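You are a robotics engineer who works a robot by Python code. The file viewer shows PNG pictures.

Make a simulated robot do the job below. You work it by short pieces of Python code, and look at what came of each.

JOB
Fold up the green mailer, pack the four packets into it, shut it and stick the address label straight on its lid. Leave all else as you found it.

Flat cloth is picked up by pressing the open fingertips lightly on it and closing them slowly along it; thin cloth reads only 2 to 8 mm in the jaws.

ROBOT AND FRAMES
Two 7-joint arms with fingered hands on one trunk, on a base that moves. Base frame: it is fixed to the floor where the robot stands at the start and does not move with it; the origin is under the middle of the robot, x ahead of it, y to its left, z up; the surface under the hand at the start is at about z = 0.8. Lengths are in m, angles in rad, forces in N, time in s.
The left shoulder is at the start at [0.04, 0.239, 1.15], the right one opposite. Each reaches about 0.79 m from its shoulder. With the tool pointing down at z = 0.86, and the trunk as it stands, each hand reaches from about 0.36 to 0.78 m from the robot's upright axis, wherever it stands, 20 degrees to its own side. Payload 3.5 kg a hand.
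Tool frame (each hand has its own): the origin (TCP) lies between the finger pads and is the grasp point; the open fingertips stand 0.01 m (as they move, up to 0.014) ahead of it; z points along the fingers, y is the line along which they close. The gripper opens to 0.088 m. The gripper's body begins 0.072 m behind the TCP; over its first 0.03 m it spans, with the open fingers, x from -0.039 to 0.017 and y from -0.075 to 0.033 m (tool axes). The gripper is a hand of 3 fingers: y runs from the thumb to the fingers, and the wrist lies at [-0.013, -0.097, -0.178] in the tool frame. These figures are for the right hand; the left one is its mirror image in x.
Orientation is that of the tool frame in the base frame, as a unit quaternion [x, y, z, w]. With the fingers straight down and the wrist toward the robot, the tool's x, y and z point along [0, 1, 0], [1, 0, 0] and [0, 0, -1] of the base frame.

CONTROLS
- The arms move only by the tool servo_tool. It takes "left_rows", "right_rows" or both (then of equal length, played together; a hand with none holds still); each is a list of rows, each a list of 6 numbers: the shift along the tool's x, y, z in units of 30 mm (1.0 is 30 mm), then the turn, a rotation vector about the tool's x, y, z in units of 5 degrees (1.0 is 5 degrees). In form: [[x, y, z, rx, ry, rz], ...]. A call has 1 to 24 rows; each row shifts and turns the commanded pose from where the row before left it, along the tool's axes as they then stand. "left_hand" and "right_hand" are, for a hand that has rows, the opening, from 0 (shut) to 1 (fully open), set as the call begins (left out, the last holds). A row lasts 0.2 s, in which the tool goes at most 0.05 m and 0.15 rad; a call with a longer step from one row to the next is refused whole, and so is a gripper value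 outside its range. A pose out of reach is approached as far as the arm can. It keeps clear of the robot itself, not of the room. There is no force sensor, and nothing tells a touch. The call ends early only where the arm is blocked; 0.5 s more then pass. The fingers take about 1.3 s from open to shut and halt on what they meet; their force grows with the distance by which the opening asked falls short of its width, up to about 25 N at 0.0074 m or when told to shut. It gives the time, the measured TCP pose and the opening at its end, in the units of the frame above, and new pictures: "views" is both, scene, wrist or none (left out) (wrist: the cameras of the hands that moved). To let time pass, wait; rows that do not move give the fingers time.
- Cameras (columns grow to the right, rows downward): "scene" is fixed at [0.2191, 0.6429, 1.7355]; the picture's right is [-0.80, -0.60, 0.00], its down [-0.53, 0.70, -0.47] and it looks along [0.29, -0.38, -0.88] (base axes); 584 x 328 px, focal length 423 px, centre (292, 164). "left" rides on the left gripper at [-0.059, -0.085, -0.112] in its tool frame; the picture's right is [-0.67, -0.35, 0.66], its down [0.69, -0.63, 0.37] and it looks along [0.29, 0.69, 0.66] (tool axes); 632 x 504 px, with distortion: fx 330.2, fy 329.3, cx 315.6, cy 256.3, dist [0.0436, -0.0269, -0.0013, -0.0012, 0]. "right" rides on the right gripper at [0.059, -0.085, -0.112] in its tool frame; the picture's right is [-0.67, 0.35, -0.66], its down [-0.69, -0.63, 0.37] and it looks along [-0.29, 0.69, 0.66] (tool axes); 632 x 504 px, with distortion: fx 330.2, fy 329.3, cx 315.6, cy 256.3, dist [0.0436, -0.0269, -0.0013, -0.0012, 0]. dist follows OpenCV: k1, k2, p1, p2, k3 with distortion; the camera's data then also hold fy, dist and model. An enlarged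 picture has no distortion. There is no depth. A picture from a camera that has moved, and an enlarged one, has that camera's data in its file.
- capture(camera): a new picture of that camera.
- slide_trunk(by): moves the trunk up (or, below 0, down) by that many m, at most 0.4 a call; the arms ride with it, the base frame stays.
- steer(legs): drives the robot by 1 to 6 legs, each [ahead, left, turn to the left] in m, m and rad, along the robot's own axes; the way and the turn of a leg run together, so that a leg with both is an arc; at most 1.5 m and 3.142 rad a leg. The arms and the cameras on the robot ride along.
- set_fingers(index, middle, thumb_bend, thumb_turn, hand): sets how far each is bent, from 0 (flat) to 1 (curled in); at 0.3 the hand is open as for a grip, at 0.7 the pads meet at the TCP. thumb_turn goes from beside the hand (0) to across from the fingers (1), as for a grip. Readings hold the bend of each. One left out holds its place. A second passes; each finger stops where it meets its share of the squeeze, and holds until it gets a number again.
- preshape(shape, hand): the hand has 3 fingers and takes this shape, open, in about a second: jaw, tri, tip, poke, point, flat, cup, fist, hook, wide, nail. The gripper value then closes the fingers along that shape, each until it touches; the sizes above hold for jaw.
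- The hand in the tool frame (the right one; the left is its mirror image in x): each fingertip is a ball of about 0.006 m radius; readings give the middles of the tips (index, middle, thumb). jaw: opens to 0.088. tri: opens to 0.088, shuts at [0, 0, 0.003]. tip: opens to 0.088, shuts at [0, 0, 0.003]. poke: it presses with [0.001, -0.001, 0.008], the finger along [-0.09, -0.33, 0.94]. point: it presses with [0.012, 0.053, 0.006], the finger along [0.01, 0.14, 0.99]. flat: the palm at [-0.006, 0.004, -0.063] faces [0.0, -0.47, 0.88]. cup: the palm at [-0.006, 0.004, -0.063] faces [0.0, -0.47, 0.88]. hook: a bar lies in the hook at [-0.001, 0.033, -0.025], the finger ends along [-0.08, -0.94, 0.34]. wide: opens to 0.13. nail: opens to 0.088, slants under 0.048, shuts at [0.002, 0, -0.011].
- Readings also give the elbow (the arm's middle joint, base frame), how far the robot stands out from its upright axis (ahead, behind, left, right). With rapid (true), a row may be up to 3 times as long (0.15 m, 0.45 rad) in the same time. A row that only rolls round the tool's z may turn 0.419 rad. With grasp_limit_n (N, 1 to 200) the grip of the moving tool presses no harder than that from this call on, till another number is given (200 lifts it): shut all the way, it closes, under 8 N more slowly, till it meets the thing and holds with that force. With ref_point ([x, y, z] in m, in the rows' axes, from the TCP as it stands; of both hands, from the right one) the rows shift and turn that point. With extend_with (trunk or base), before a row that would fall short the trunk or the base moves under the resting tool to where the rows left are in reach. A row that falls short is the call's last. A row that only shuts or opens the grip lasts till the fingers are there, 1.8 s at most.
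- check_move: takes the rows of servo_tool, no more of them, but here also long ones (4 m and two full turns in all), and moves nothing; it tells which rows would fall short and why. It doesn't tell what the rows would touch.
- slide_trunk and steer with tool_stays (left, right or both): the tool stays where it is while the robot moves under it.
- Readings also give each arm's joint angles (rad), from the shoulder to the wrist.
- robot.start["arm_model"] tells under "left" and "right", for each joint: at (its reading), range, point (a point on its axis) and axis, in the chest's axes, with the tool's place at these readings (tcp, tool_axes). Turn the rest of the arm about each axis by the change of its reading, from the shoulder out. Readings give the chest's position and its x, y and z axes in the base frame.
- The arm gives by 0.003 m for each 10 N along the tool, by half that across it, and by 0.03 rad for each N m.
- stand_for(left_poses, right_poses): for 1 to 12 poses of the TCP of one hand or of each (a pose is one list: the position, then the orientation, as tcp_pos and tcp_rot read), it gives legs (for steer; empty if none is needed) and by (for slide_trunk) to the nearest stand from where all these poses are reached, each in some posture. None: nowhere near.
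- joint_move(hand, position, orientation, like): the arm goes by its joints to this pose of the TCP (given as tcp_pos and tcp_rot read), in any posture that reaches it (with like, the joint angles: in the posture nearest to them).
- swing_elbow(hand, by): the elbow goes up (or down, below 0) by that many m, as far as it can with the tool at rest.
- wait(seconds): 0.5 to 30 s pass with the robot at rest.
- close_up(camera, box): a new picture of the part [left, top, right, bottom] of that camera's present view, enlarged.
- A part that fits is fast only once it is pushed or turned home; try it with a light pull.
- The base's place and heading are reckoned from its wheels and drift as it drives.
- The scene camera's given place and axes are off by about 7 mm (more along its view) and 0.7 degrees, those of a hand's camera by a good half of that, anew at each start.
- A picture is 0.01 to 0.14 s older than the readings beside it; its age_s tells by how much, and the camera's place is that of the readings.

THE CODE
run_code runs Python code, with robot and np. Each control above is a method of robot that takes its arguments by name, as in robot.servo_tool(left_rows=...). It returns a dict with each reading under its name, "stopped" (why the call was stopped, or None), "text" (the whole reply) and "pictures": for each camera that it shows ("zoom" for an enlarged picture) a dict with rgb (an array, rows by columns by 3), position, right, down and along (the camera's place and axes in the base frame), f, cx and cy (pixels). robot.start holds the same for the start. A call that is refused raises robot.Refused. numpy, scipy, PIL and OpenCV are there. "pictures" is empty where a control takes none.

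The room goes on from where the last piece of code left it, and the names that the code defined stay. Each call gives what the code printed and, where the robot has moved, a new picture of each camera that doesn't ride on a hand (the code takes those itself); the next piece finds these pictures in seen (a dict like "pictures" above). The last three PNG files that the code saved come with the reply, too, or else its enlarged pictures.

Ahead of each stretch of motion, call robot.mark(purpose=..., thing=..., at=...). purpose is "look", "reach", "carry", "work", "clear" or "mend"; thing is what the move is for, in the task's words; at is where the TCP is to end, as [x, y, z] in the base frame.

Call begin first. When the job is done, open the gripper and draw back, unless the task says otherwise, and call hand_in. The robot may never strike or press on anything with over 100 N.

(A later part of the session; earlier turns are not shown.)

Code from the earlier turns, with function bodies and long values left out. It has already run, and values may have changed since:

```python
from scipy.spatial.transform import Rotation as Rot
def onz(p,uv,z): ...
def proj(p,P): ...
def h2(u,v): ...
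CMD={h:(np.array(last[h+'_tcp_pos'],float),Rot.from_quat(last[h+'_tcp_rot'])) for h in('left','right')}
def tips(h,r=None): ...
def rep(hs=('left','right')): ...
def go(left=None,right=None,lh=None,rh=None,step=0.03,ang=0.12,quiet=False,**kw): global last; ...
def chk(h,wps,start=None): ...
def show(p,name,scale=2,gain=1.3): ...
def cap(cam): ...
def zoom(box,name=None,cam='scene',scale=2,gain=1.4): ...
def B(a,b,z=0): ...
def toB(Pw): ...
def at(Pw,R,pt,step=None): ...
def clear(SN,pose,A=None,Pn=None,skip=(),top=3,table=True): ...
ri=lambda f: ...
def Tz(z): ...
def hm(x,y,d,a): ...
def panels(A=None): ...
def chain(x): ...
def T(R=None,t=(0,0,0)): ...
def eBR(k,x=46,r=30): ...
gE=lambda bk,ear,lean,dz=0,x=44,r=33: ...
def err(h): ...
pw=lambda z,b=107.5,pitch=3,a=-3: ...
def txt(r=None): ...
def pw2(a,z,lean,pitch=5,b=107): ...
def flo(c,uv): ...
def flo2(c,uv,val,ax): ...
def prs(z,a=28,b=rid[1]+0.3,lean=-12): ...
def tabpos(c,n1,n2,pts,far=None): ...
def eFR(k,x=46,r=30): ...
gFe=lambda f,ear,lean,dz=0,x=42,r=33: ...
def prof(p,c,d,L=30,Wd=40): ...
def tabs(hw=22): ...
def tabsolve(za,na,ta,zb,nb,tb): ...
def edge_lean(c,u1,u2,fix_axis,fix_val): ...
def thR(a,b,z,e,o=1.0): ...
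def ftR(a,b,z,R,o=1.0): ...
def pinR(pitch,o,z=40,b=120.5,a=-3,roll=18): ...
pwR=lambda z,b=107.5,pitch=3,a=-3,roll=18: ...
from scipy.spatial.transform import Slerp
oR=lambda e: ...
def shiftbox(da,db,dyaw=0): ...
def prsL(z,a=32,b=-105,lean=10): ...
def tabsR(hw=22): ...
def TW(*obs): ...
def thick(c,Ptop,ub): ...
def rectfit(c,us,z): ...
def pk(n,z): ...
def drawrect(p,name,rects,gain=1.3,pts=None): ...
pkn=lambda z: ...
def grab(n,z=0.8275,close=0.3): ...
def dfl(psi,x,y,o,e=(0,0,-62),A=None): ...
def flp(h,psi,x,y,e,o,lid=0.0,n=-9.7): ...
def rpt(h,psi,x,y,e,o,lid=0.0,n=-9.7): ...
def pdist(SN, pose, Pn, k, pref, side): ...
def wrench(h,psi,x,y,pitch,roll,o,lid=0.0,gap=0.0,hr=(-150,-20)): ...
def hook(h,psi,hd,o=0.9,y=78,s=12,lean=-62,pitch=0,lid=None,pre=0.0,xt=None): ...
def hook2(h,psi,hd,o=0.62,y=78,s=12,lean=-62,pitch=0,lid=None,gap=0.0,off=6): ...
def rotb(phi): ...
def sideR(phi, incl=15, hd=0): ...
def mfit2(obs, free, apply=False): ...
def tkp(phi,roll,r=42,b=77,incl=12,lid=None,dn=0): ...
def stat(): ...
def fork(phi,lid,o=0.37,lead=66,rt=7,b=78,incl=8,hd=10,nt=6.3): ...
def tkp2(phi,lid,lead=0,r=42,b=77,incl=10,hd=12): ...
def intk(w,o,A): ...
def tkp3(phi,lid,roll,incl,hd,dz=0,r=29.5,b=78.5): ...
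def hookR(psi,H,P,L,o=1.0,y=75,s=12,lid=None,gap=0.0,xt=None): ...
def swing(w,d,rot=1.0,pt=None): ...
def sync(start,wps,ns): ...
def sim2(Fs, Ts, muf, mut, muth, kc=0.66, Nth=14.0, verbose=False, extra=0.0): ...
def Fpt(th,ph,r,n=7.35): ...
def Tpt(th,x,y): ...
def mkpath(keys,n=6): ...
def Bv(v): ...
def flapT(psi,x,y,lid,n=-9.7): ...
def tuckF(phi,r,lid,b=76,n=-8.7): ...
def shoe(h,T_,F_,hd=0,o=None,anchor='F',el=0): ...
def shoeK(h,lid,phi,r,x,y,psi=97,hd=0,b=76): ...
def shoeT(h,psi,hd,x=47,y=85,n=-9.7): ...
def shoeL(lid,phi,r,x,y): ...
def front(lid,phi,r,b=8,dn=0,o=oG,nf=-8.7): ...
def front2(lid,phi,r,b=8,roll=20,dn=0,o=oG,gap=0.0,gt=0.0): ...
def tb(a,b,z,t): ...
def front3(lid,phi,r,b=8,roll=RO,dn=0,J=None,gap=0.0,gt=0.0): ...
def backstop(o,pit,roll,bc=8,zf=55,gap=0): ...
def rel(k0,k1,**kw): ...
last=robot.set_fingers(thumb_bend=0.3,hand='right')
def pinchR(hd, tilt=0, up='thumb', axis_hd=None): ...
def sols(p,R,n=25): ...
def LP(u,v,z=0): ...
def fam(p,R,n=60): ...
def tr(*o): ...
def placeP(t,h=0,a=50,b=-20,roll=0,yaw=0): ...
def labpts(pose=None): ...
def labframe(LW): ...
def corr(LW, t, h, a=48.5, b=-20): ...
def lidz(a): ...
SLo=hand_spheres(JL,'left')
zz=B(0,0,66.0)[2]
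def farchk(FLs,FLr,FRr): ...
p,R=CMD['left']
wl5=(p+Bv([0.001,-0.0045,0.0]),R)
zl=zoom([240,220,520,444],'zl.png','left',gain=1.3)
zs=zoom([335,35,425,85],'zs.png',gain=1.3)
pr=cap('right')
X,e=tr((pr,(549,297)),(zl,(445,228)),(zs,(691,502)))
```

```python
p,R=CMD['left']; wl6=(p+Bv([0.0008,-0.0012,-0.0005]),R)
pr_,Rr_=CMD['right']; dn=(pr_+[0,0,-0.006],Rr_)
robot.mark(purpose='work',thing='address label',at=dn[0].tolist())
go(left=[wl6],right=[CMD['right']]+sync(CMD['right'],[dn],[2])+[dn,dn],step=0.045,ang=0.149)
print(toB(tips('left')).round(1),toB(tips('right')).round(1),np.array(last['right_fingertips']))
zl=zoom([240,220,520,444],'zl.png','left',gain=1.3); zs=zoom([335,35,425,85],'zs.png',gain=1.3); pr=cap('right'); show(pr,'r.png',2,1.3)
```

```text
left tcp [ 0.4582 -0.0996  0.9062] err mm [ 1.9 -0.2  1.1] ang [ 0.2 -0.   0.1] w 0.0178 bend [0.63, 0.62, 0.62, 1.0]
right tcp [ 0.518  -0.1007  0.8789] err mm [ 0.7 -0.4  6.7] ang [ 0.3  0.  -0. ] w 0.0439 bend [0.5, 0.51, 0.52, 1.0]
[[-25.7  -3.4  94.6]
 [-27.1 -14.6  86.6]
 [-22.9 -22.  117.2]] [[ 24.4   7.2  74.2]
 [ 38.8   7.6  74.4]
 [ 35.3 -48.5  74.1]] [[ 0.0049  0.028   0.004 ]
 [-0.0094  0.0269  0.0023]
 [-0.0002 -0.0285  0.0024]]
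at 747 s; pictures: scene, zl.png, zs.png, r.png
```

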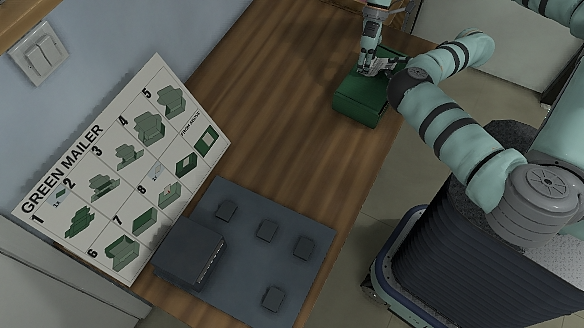

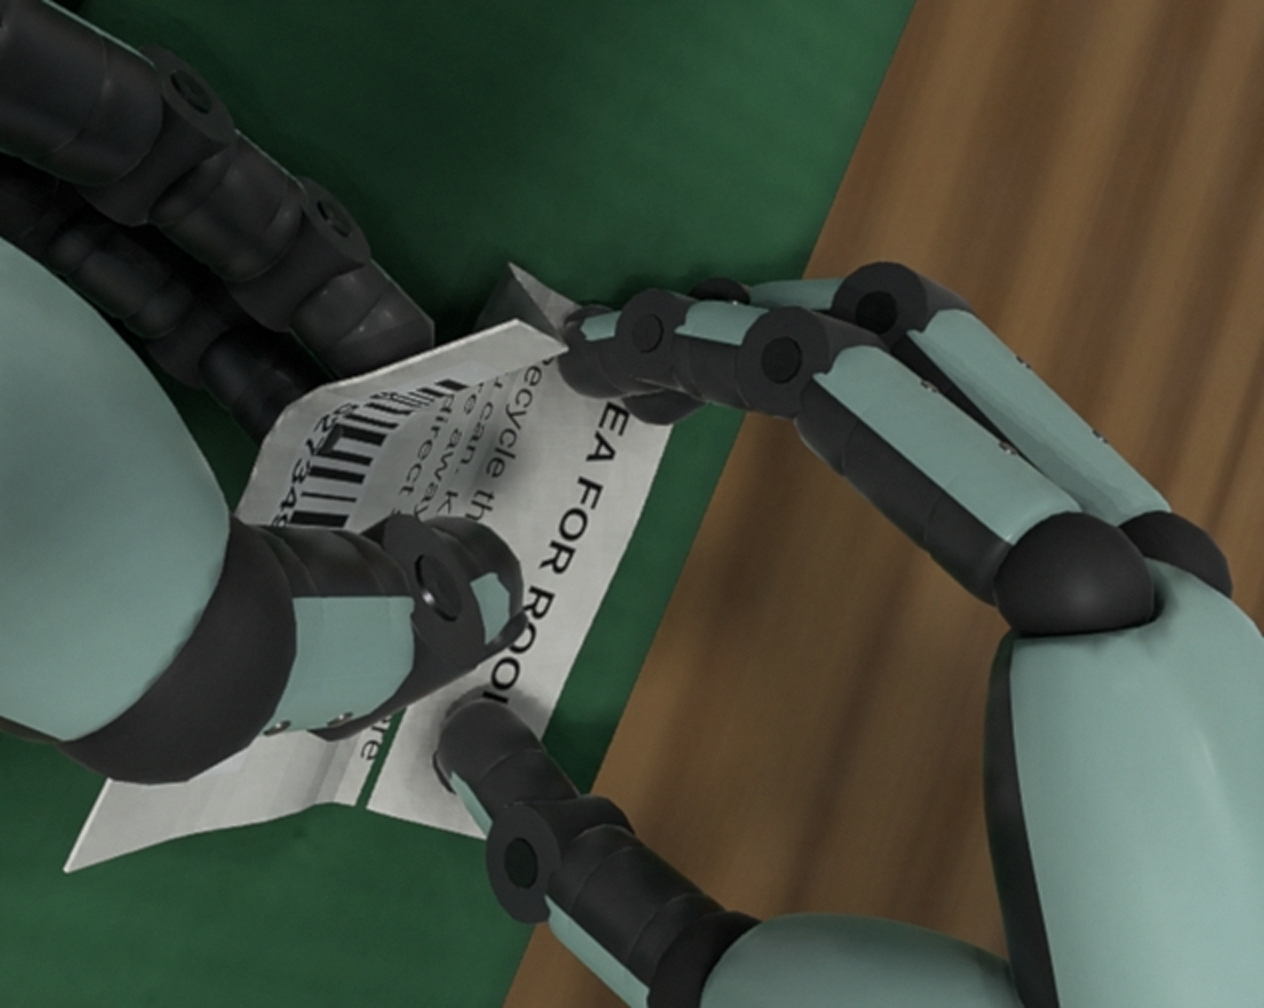

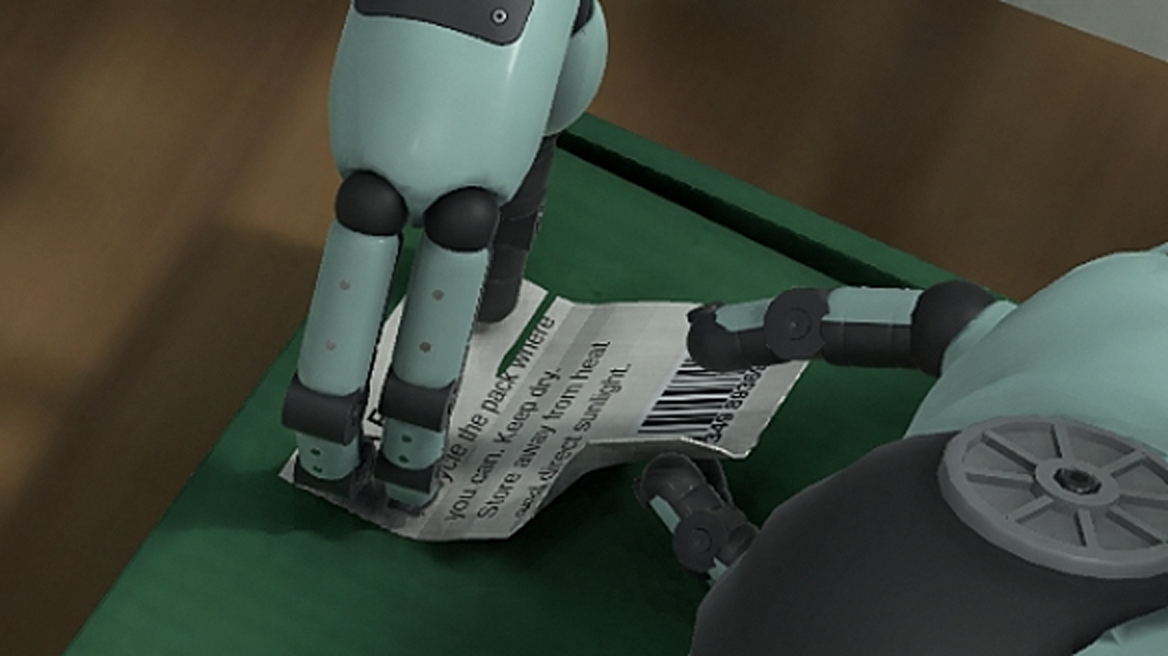

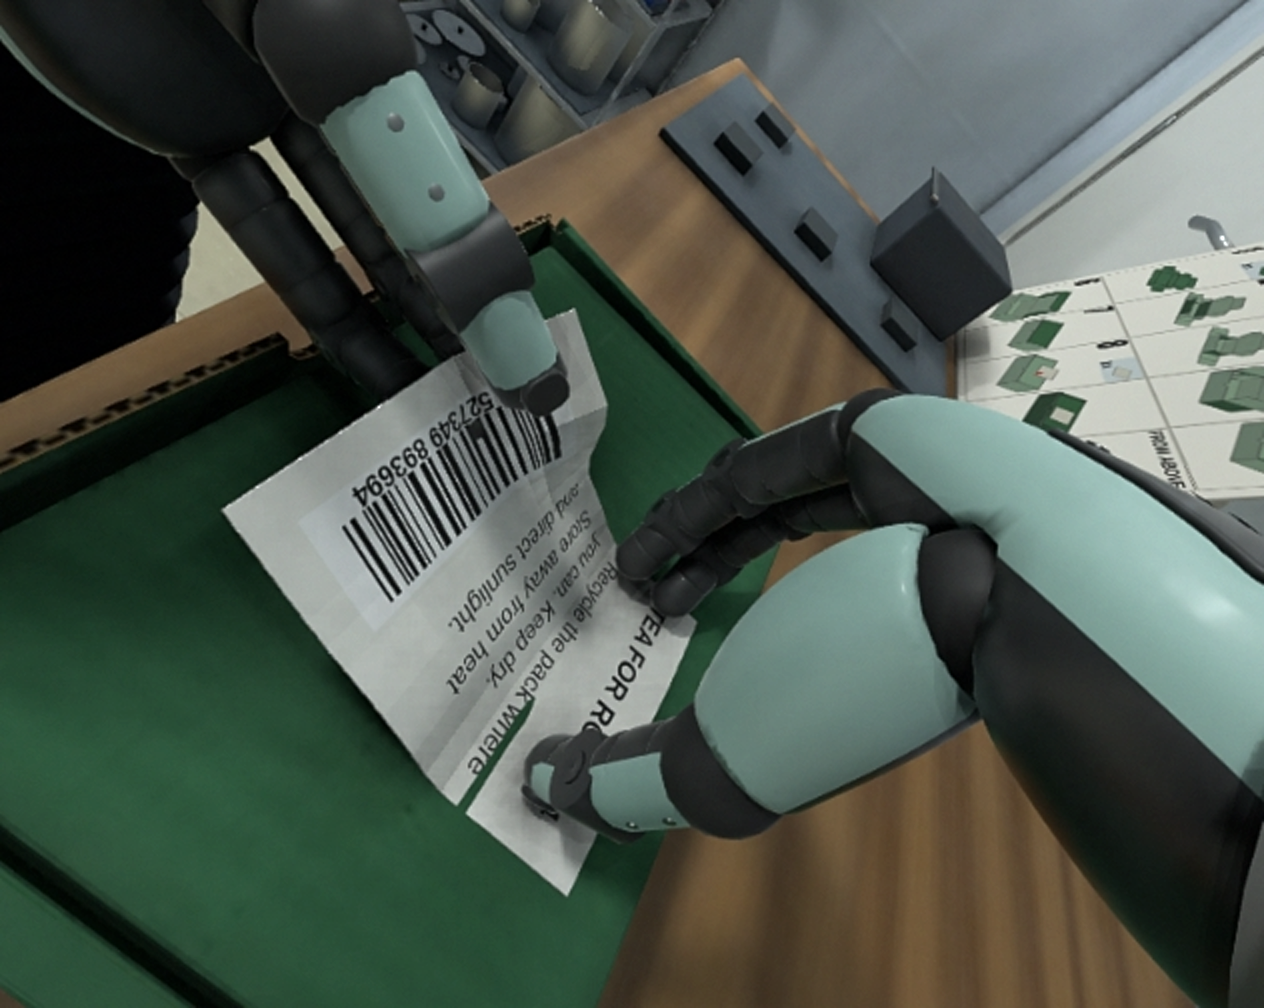

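```python
farchk((277,474),(696,621),(567,895))
p,R=CMD['left']; wl7=(p+Bv([-0.014,0.003,0.0]),R); print(clear(SLo,wl7,top=2))
robot.mark(purpose='clear',thing='address label',at=wl7[0].tolist())
go(left=sync(CMD['left'],[wl7],[4]),step=0.045,ang=0.149); rep(['right'])
print(toB(tips('left')).round(1),toB(tips('right')).round(1))
zl=zoom([240,220,520,444],'zl.png','left',gain=1.3); zs=zoom([335,35,425,85],'zs.png',gain=1.3); pr=cap('right'); show(pr,'r.png',2,1.3)
```

```text
FL [50.6 15.2 66. ] tri [50.5 15.4 65.8] FR [ 51.5 -60.2  66. ] yaw 0.7 width 75.4
[(6.3, 'mid2', 'F'), (7.6, 'mid2', 'Lid')]
left tcp [ 0.4454 -0.0979  0.9056] err mm [ 3.3 -0.4  0.5] ang [ 0.2 -0.   0.1] w 0.0182 bend [0.62, 0.63, 0.62, 1.0]
right tcp [ 0.5179 -0.101   0.8786] err mm [ 0.6 -0.7  6.4] ang [ 0.4  0.  -0. ] w 0.0432 bend [0.5, 0.5, 0.51, 1.0]
[[-38.4   0.7  92.1]
 [-40.2 -13.   86.2]
 [-35.5 -19.3 116.6]] [[ 24.3   6.9  74. ]
 [ 39.5   8.6  74. ]
 [ 34.2 -48.4  72.8]]
at 749 s; pictures: scene, zl.png, zs.png, r.png
```

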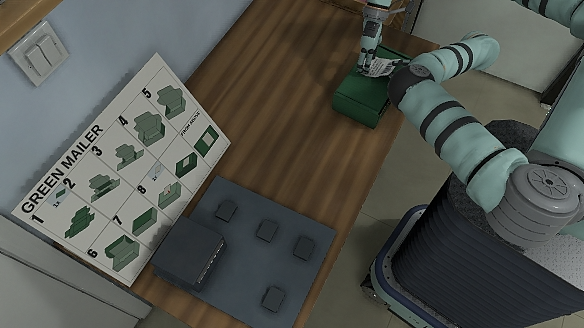

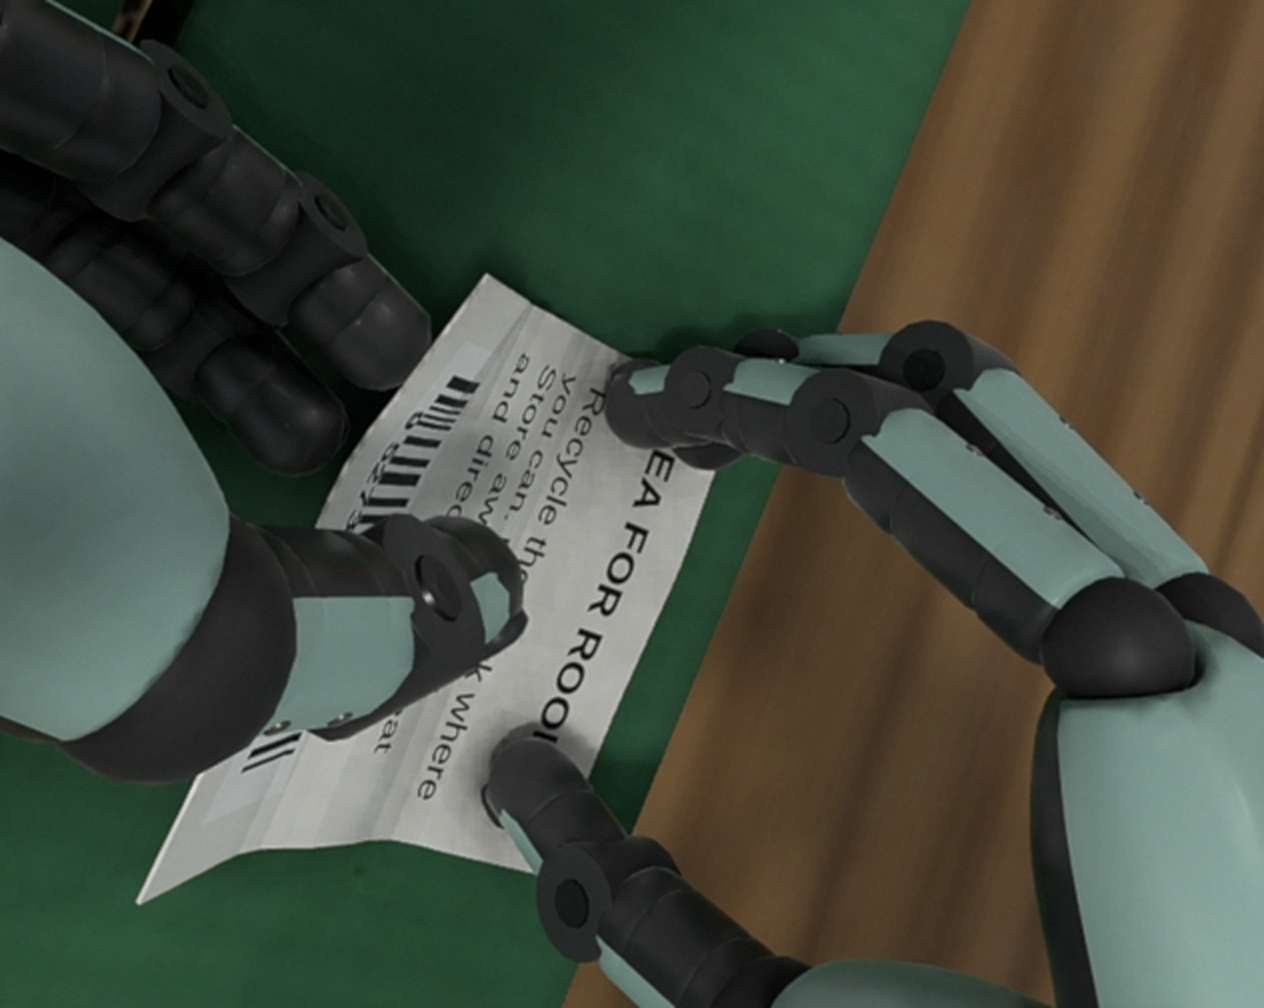

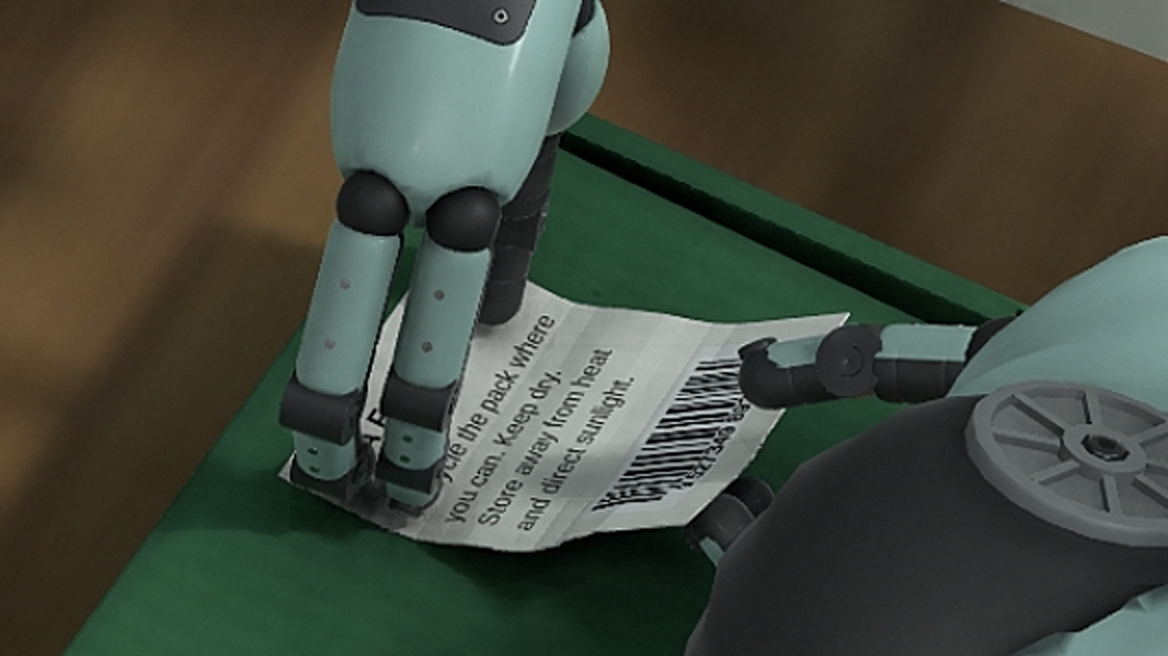

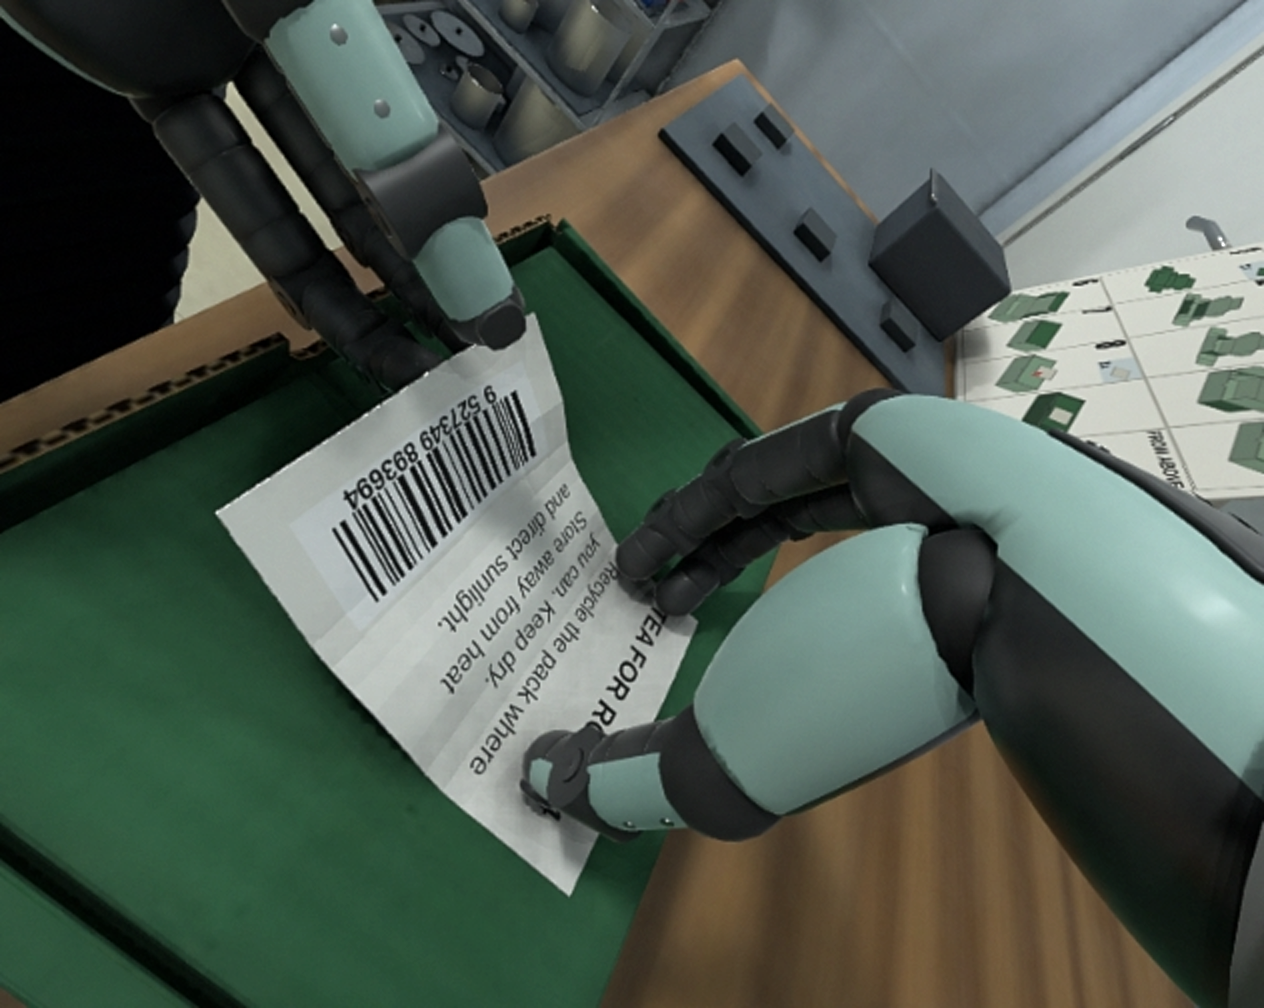

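```python
p,R=CMD['left']; w1=(p+Bv([-0.018,0.002,0.003]),R); w2=(p+Bv([-0.036,0.025,0.025]),R)
Rrest=pinchR(-10,25); sl_=Slerp([0,1],Rot.concatenate([R,Rrest]))
w3=(np.array([0.43,0.08,0.965]),sl_(0.55)); w4=(np.array([0.47,0.24,0.97]),Rrest)
print([clear(SLo,w,top=1) for w in (w1,w2)]); r=chk('left',[w1,w2,w3,w4])
if 'every row' in r['text']:
    robot.mark(purpose='clear',thing='address label',at=w4[0].tolist())
    go(left=sync(CMD['left'],[w1,w2],[2,2]),step=0.045,ang=0.149)
    pr=cap('right'); u=proj(pr,B(-40,-50,66)).round().astype(int); print('label near end seen flat (white)?',pr['rgb'][u[1],u[0]])
    go(left=sync(CMD['left'],[w3,w4],[4,4]),lh=0.68,step=0.045,ang=0.149); rep(['right'])
zs=zoom([335,35,425,100],'zs.png',gain=1.3); pr=cap('right'); show(pr,'r.png',2,1.3)
```

```text
[[(11.8, 'mid2', 'F')], [(38.5, 'mid2', 'F')]]
every row is in reach
left fingertips at the last pose, as now bent (base frame): [[0.468, 0.245, 0.956], [0.466, 0.231, 0.957], [0.479, 0.239, 0.983]]
left tcp [ 0.4082 -0.0769  0.9307] err mm [ 4.  -1.3  0.6] ang [ 0.2 -0.1  0.2] w 0.0182 bend [0.62, 0.63, 0.62, 1.0]
label near end seen flat (white)? [157 162 157]
left tcp [0.474  0.2425 0.9721] err mm [4.  2.5 2.1] ang [ 0.1 -0.   0.3] w 0.0877 bend [0.32, 0.3, 0.34, 0.97]
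right tcp [ 0.5175 -0.0992  0.8769] err mm [0.2 1.1 4.7] ang [0.3 0.  0.1] w 0.0437 bend [0.5, 0.5, 0.51, 0.99]
at 753 s; pictures: scene, zs.png, r.png
```

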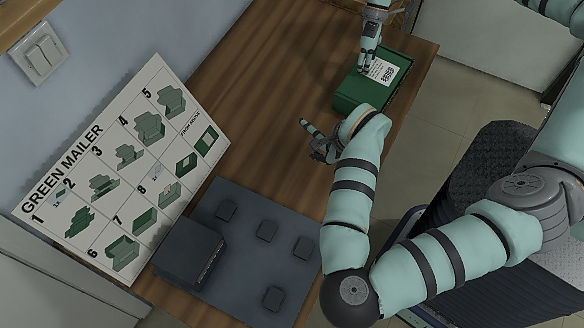

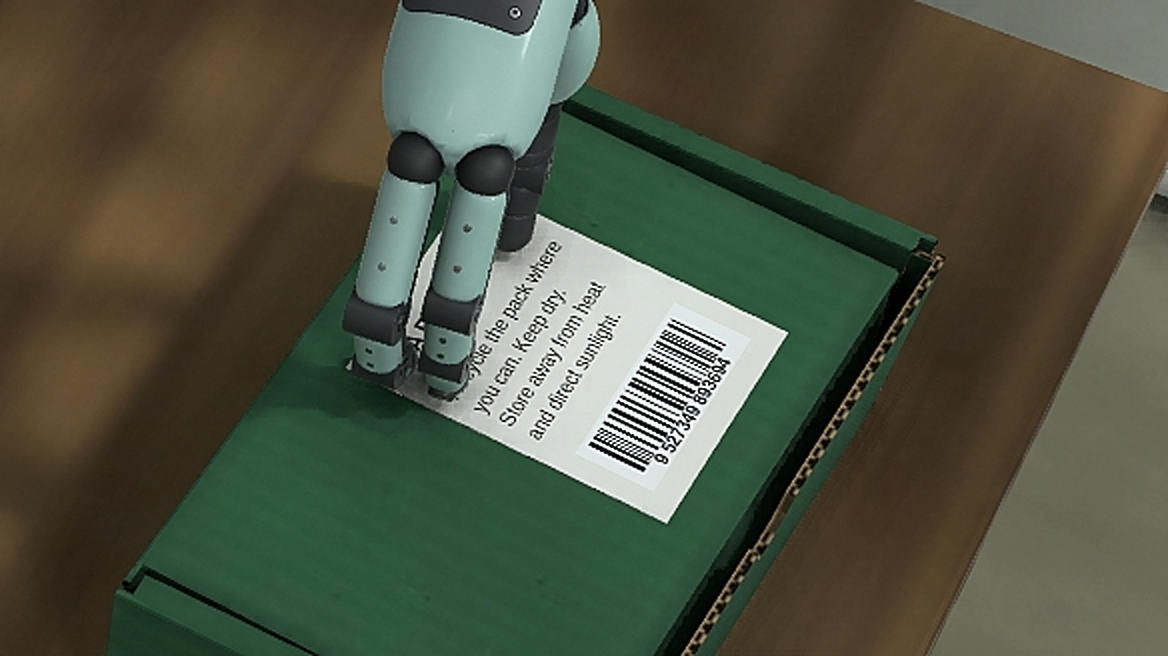

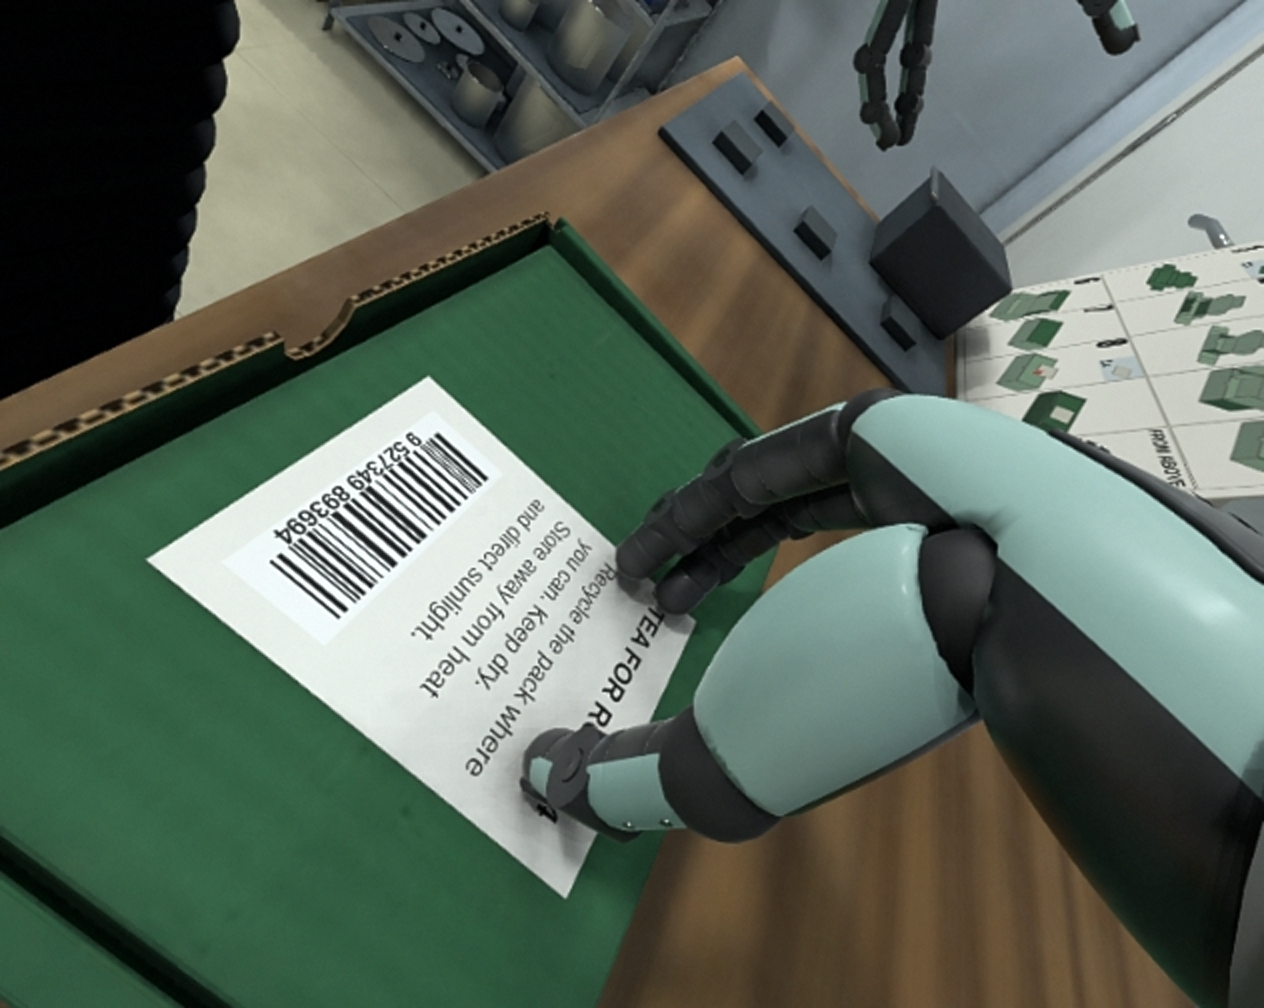

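```python
def onlid(c,u,dz=0.5):
    z=65.
    for i in range(4): X=toB(onz(c,h2(*u),B(0,0,z)[2])); z=lidz(X[0])+dz
    return X
def ang(P,Q): return np.degrees(np.arctan2(Q[1]-P[1],Q[0]-P[0]))
for nm,c,D in (('right',pr,dict(FR=(566,898),FL=(694,622),NR=(146,560),NL=(429,376))),('scene',zs,dict(FL=(346,367),NR=(788,332),NL=(668,523),R2=(538,213)))):
    P={k:onlid(c,u) for k,u in D.items()}; print(nm,{k:v.round(1).tolist() for k,v in P.items()})
    print('  left side %.2f'%ang(P['NL'],P['FL']),'right side %.2f'%ang(P['NR'],P.get('FR',P.get('R2'))),'near edge %.2f'%(ang(P['NR'],P['NL'])-90))
fe=[onlid(zs,u,0) for u in [(897,270),(652,652)]]; re=[onlid(zs,u,0) for u in [(897,270),(566,110)]]; be=[onlid(zs,u,0) for u in [(358,258),(140,565)]]
print('scene lid front',np.round(fe,1).tolist(),'%.2f'%(ang(*fe)-90),'right',np.round(re,1).tolist(),'%.2f'%ang(*re),'back',np.round(be,1).tolist(),'%.2f'%(ang(*be)-90))
fe=[onlid(pr,u,0) for u in [(2,527),(549,247)]]; re=[onlid(pr,u,0) for u in [(2,828),(228,1005)]]; print('right lid front',np.round(fe,1).tolist(),'%.2f'%(ang(*fe)-90),np.round(re,1).tolist(),'%.2f'%ang(*re))
```

```text
right {'FR': [49.6, -61.5, 66.3], 'FL': [48.2, 12.8, 66.3], 'NR': [-43.8, -62.8, 62.7], 'NL': [-44.8, 12.5, 62.7]}
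  left side 0.19 right side 0.79 near edge 0.72
scene {'FL': [49.9, 16.1, 66.3], 'NR': [-43.9, -61.5, 62.7], 'NL': [-45.3, 14.5, 62.7], 'R2': [31.4, -60.7, 65.6]}
  left side 0.93 right side 0.61 near edge 1.06
scene lid front [[-59.4, -98.3, 61.6], [-60.2, 53.8, 61.6]] 0.32 right [[-59.4, -98.3, 61.6], [42.1, -98.7, 65.5]] -0.24 back [[65.2, -19.4, 66.4], [63.7, 103.4, 66.3]] 0.68
right lid front [[-59.8, -72.1, 61.6], [-59.8, 96.4, 61.6]] -0.02 [[-25.0, -99.0, 62.9], [12.3, -99.5, 64.4]] -0.82
at 753 s; pictures: none, as the robot has not moved
```

```python
JP=np.array([[0.0049,0.028,0.004],[-0.0094,0.0275,0.003],[0,-0.0285,0.0028]])
RP=CMD['right'][1]
def dab(a,bt,dz,J=None):
    J=JP if J is None else J
    return at(B(a,bt,lidz(a)+8.0+dz)-np.array([0.0005,0,0.0008]),RP,J[2])[:2]
print(toB(CMD['right'][0]+RP.apply(JP)).round(1),toB(dab(35,-48.5,-5)[0]+RP.apply(JP)).round(1))
def dabs(a0,aa,bt,b0,J=None,dz=-4.5):
    out=[dab(a0,b0,5,J)]
    for i,a in enumerate(aa):
        out+=[dab(a+(a0-a)*0.15,bt,5,J),dab(a,bt,0.5,J),dab(a,bt,dz,J),dab(a,bt,dz,J),dab(a,bt,dz,J)]
        if i<len(aa)-1: out+=[dab(a,bt,5,J)]
        a0=a
    return out
D1=dabs(35,[4,-29],-50.5,-48.5)
r=chk('right',D1)
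robot.mark(purpose='work',thing='address label',at=D1[-1][0].tolist())
go(right=D1,step=0.045,ang=0.149); print(toB(tips('right')).round(1))
zs=zoom([335,35,425,100],'zs.png',gain=1.3); pr=cap('right'); show(pr,'r.png',2,1.3)
```

```text
[[ 23.7   7.6  67.3]
 [ 38.    8.6  66.8]
 [ 34.4 -48.1  67.1]] [[ 23.8   7.2  67.7]
 [ 38.1   8.2  67.2]
 [ 34.5 -48.5  67.4]]
every row is in reach
right fingertips at the last pose, as now bent (base frame): [[0.444, -0.081, 0.868], [0.458, -0.079, 0.868], [0.459, -0.136, 0.868]]
right tcp [ 0.455  -0.1074  0.8754] err mm [1.2 0.5 4.9] ang [-0.1 -0.   0.1] w 0.0444 bend [0.5, 0.51, 0.5, 1.0]
[[-39.    5.6  70.5]
 [-25.6   6.1  70.3]
 [-27.7 -50.7  71. ]]
at 755 s; pictures: scene, zs.png, r.png
```

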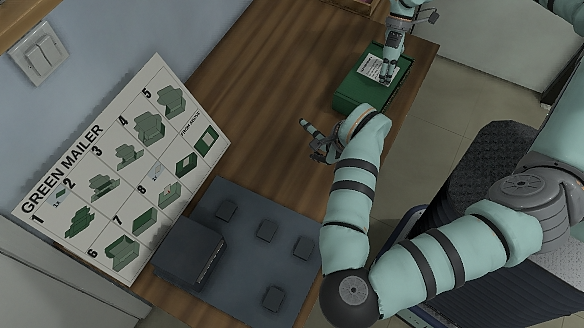

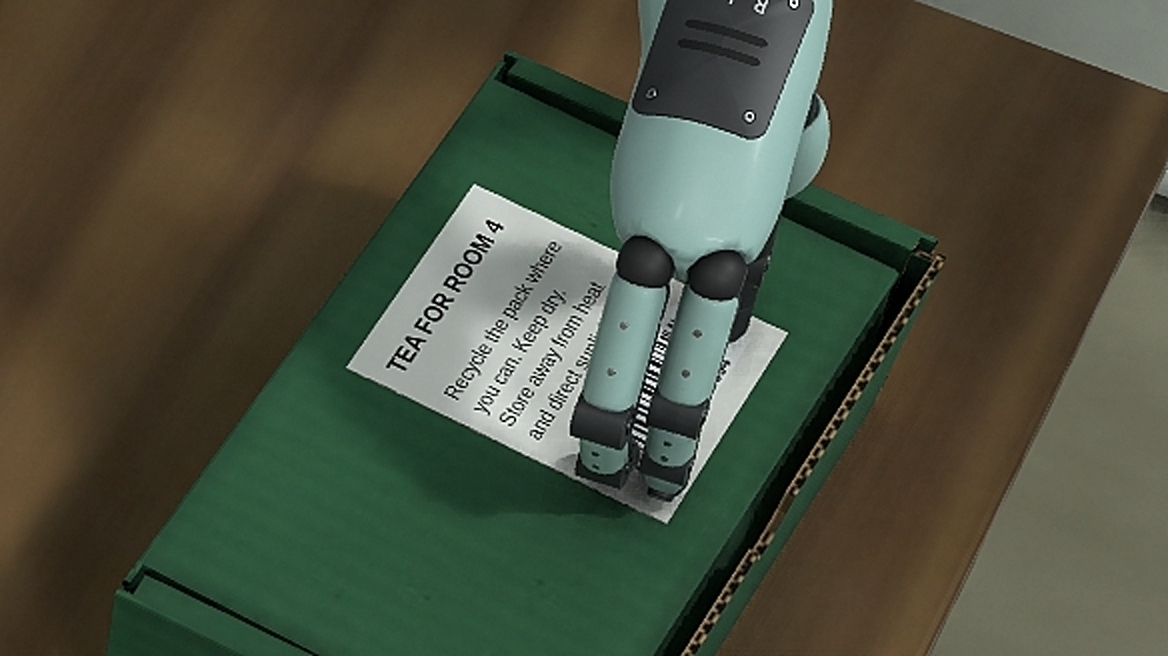

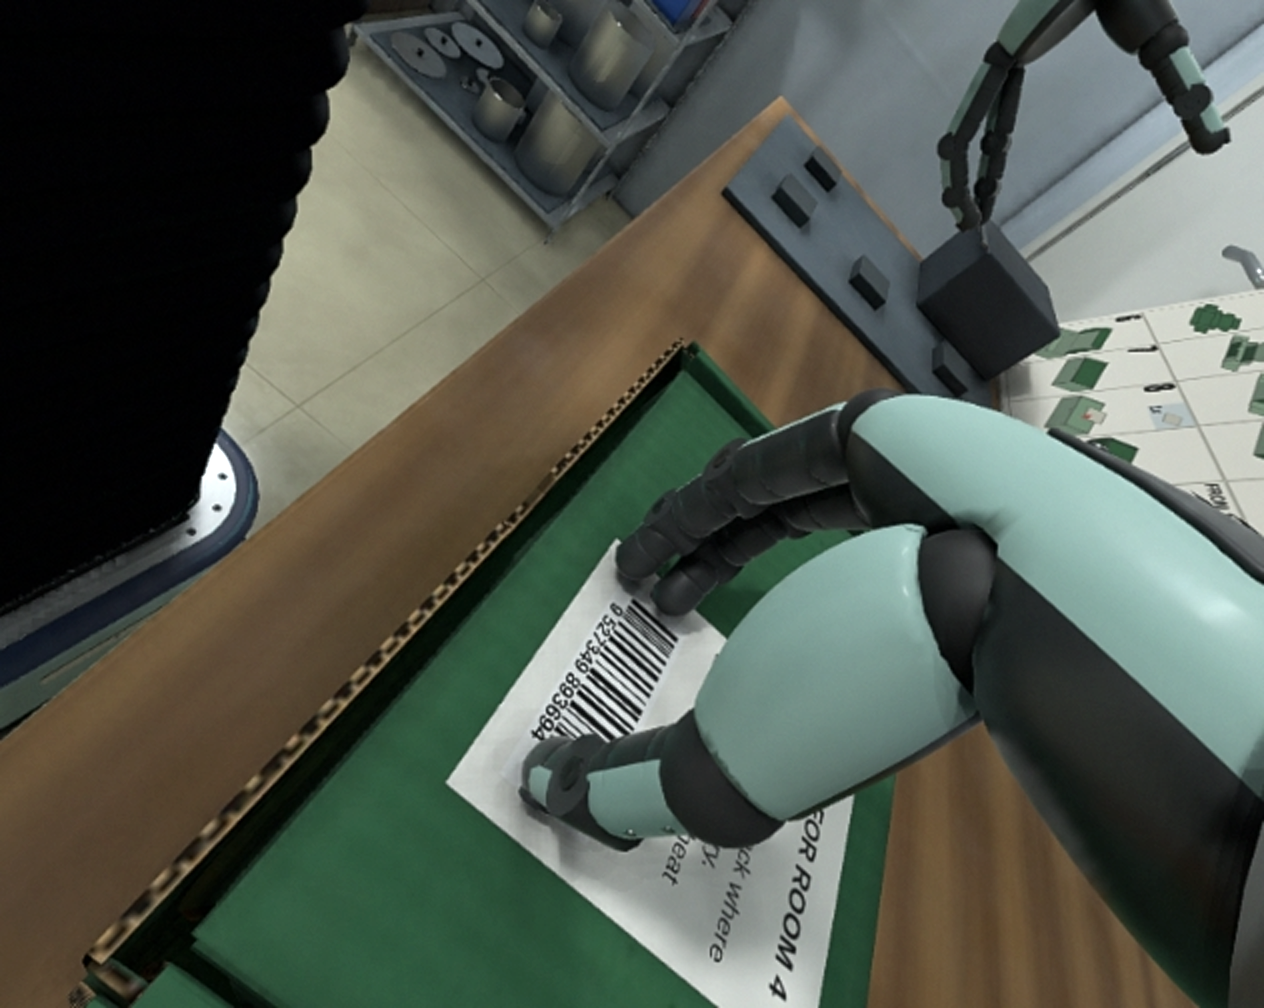

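```python
JQ=JP.copy(); JQ[:2,1]=0.0105; JQ[2,1]=-0.0113; JQ[:,2]=[0.0038,0.0035,0.003]
w0=dab(-29,-50.5,6)
robot.mark(purpose='work',thing='address label',at=dab(-10,-34.5,-3.5,JQ)[0].tolist())
go(right=[w0],step=0.045,ang=0.149,quiet=True)
D2=[dab(-29,-34.5,7,JQ)]*2+[dab(-29,-34.5,4,JQ),dab(-29,-34.5,0,JQ),dab(-29,-34.5,-4,JQ),dab(-29,-34.5,-4,JQ),dab(-24,-34.5,-3.5,JQ),dab(-17,-34.5,-3.5,JQ),dab(-10,-34.5,-3.5,JQ)]
go(right=D2,rh=0.1,step=0.045,ang=0.149); print(toB(tips('right')).round(1),np.array(last['right_fingertips']))
zs=zoom([335,35,425,100],'zs.png',gain=1.3); pr=cap('right'); show(pr,'r.png',2,1.3)
```

```text
right tcp [ 0.4751 -0.1064  0.8763] err mm [0.5 0.9 4.1] ang [0.4 0.1 0.1] w 0.0082 bend [0.65, 0.69, 0.65, 1.0]
[[-16.3 -12.9  70.6]
 [ -2.8 -13.6  71.2]
 [ -9.2 -34.8  72.3]] [[ 0.0041  0.0099  0.0046]
 [-0.0091  0.0078  0.0026]
 [-0.0004 -0.0126  0.0019]]
at 759 s; pictures: scene, zs.png, r.png
```

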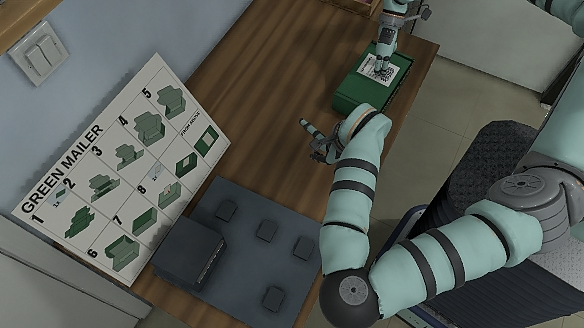

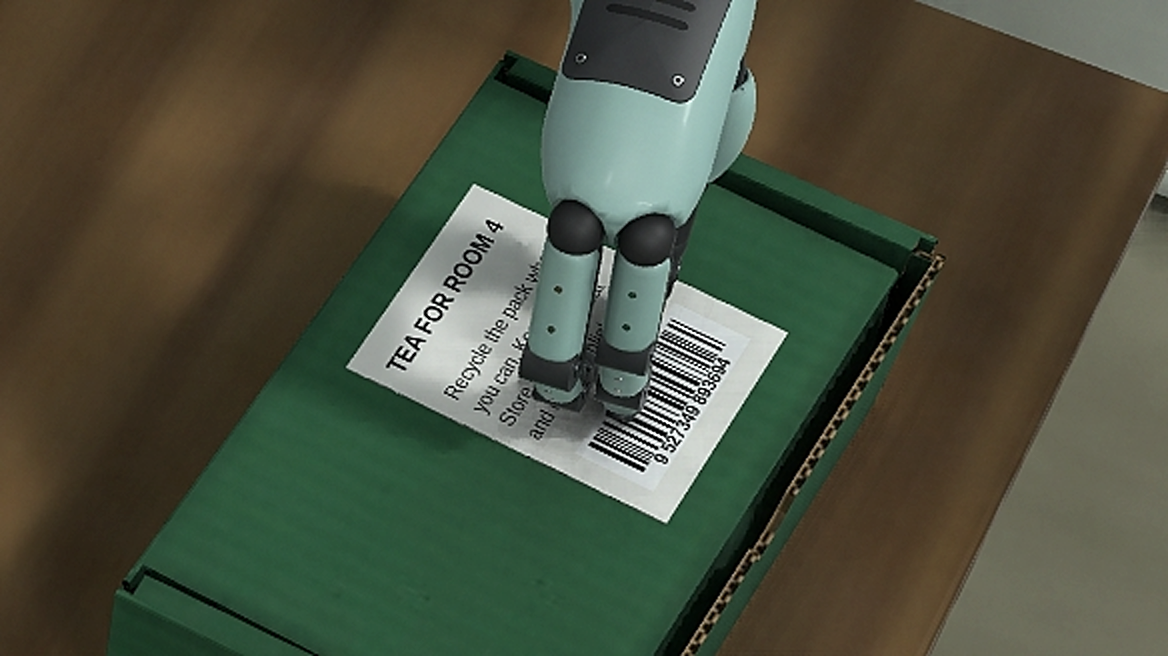

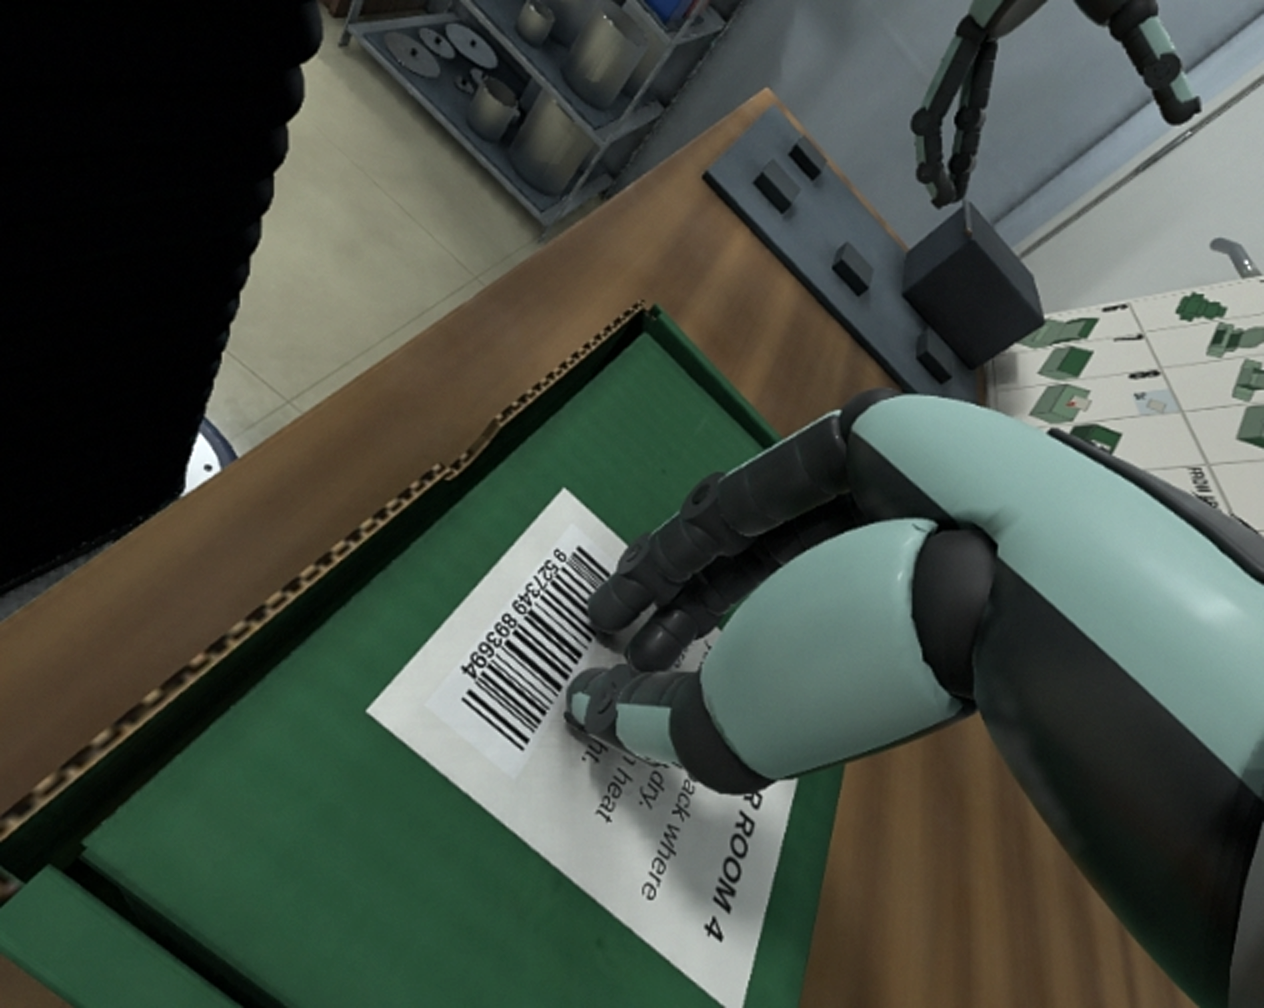

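```python
path=[(38,-34.5),(38,-13.5),(-32,-13.5),(-32,-54),(40,-54)]
WD=[dab(a,b,-3.5,JQ) for a,b in path]
D3=sync(CMD['right'],WD,[5,2,7,4,6])
r=chk('right',D3)
robot.mark(purpose='work',thing='address label',at=D3[-1][0].tolist())
go(right=D3,step=0.045,ang=0.149); print(toB(tips('right')).round(1),np.array(last['right_fingertips']))
zs=zoom([335,35,425,100],'zs.png',gain=1.3); pr=cap('right'); show(pr,'r.png',2,1.3)
```

```text
every row is in reach
right fingertips at the last pose, as now bent (base frame): [[0.52, -0.114, 0.871], [0.534, -0.113, 0.872], [0.53, -0.135, 0.872]]
right tcp [ 0.5255 -0.1197  0.8752] err mm [-0.5  3.   1.1] ang [0.1 0.3 0.1] w 0.0088 bend [0.65, 0.67, 0.65, 1.0]
[[ 32.8 -30.3  69.5]
 [ 45.8 -29.4  68.9]
 [ 39.2 -49.7  70.9]] [[ 0.0041  0.0099  0.0046]
 [-0.0089  0.0094  0.0037]
 [ 0.     -0.01    0.0023]]
at 764 s; pictures: scene, zs.png, r.png
```

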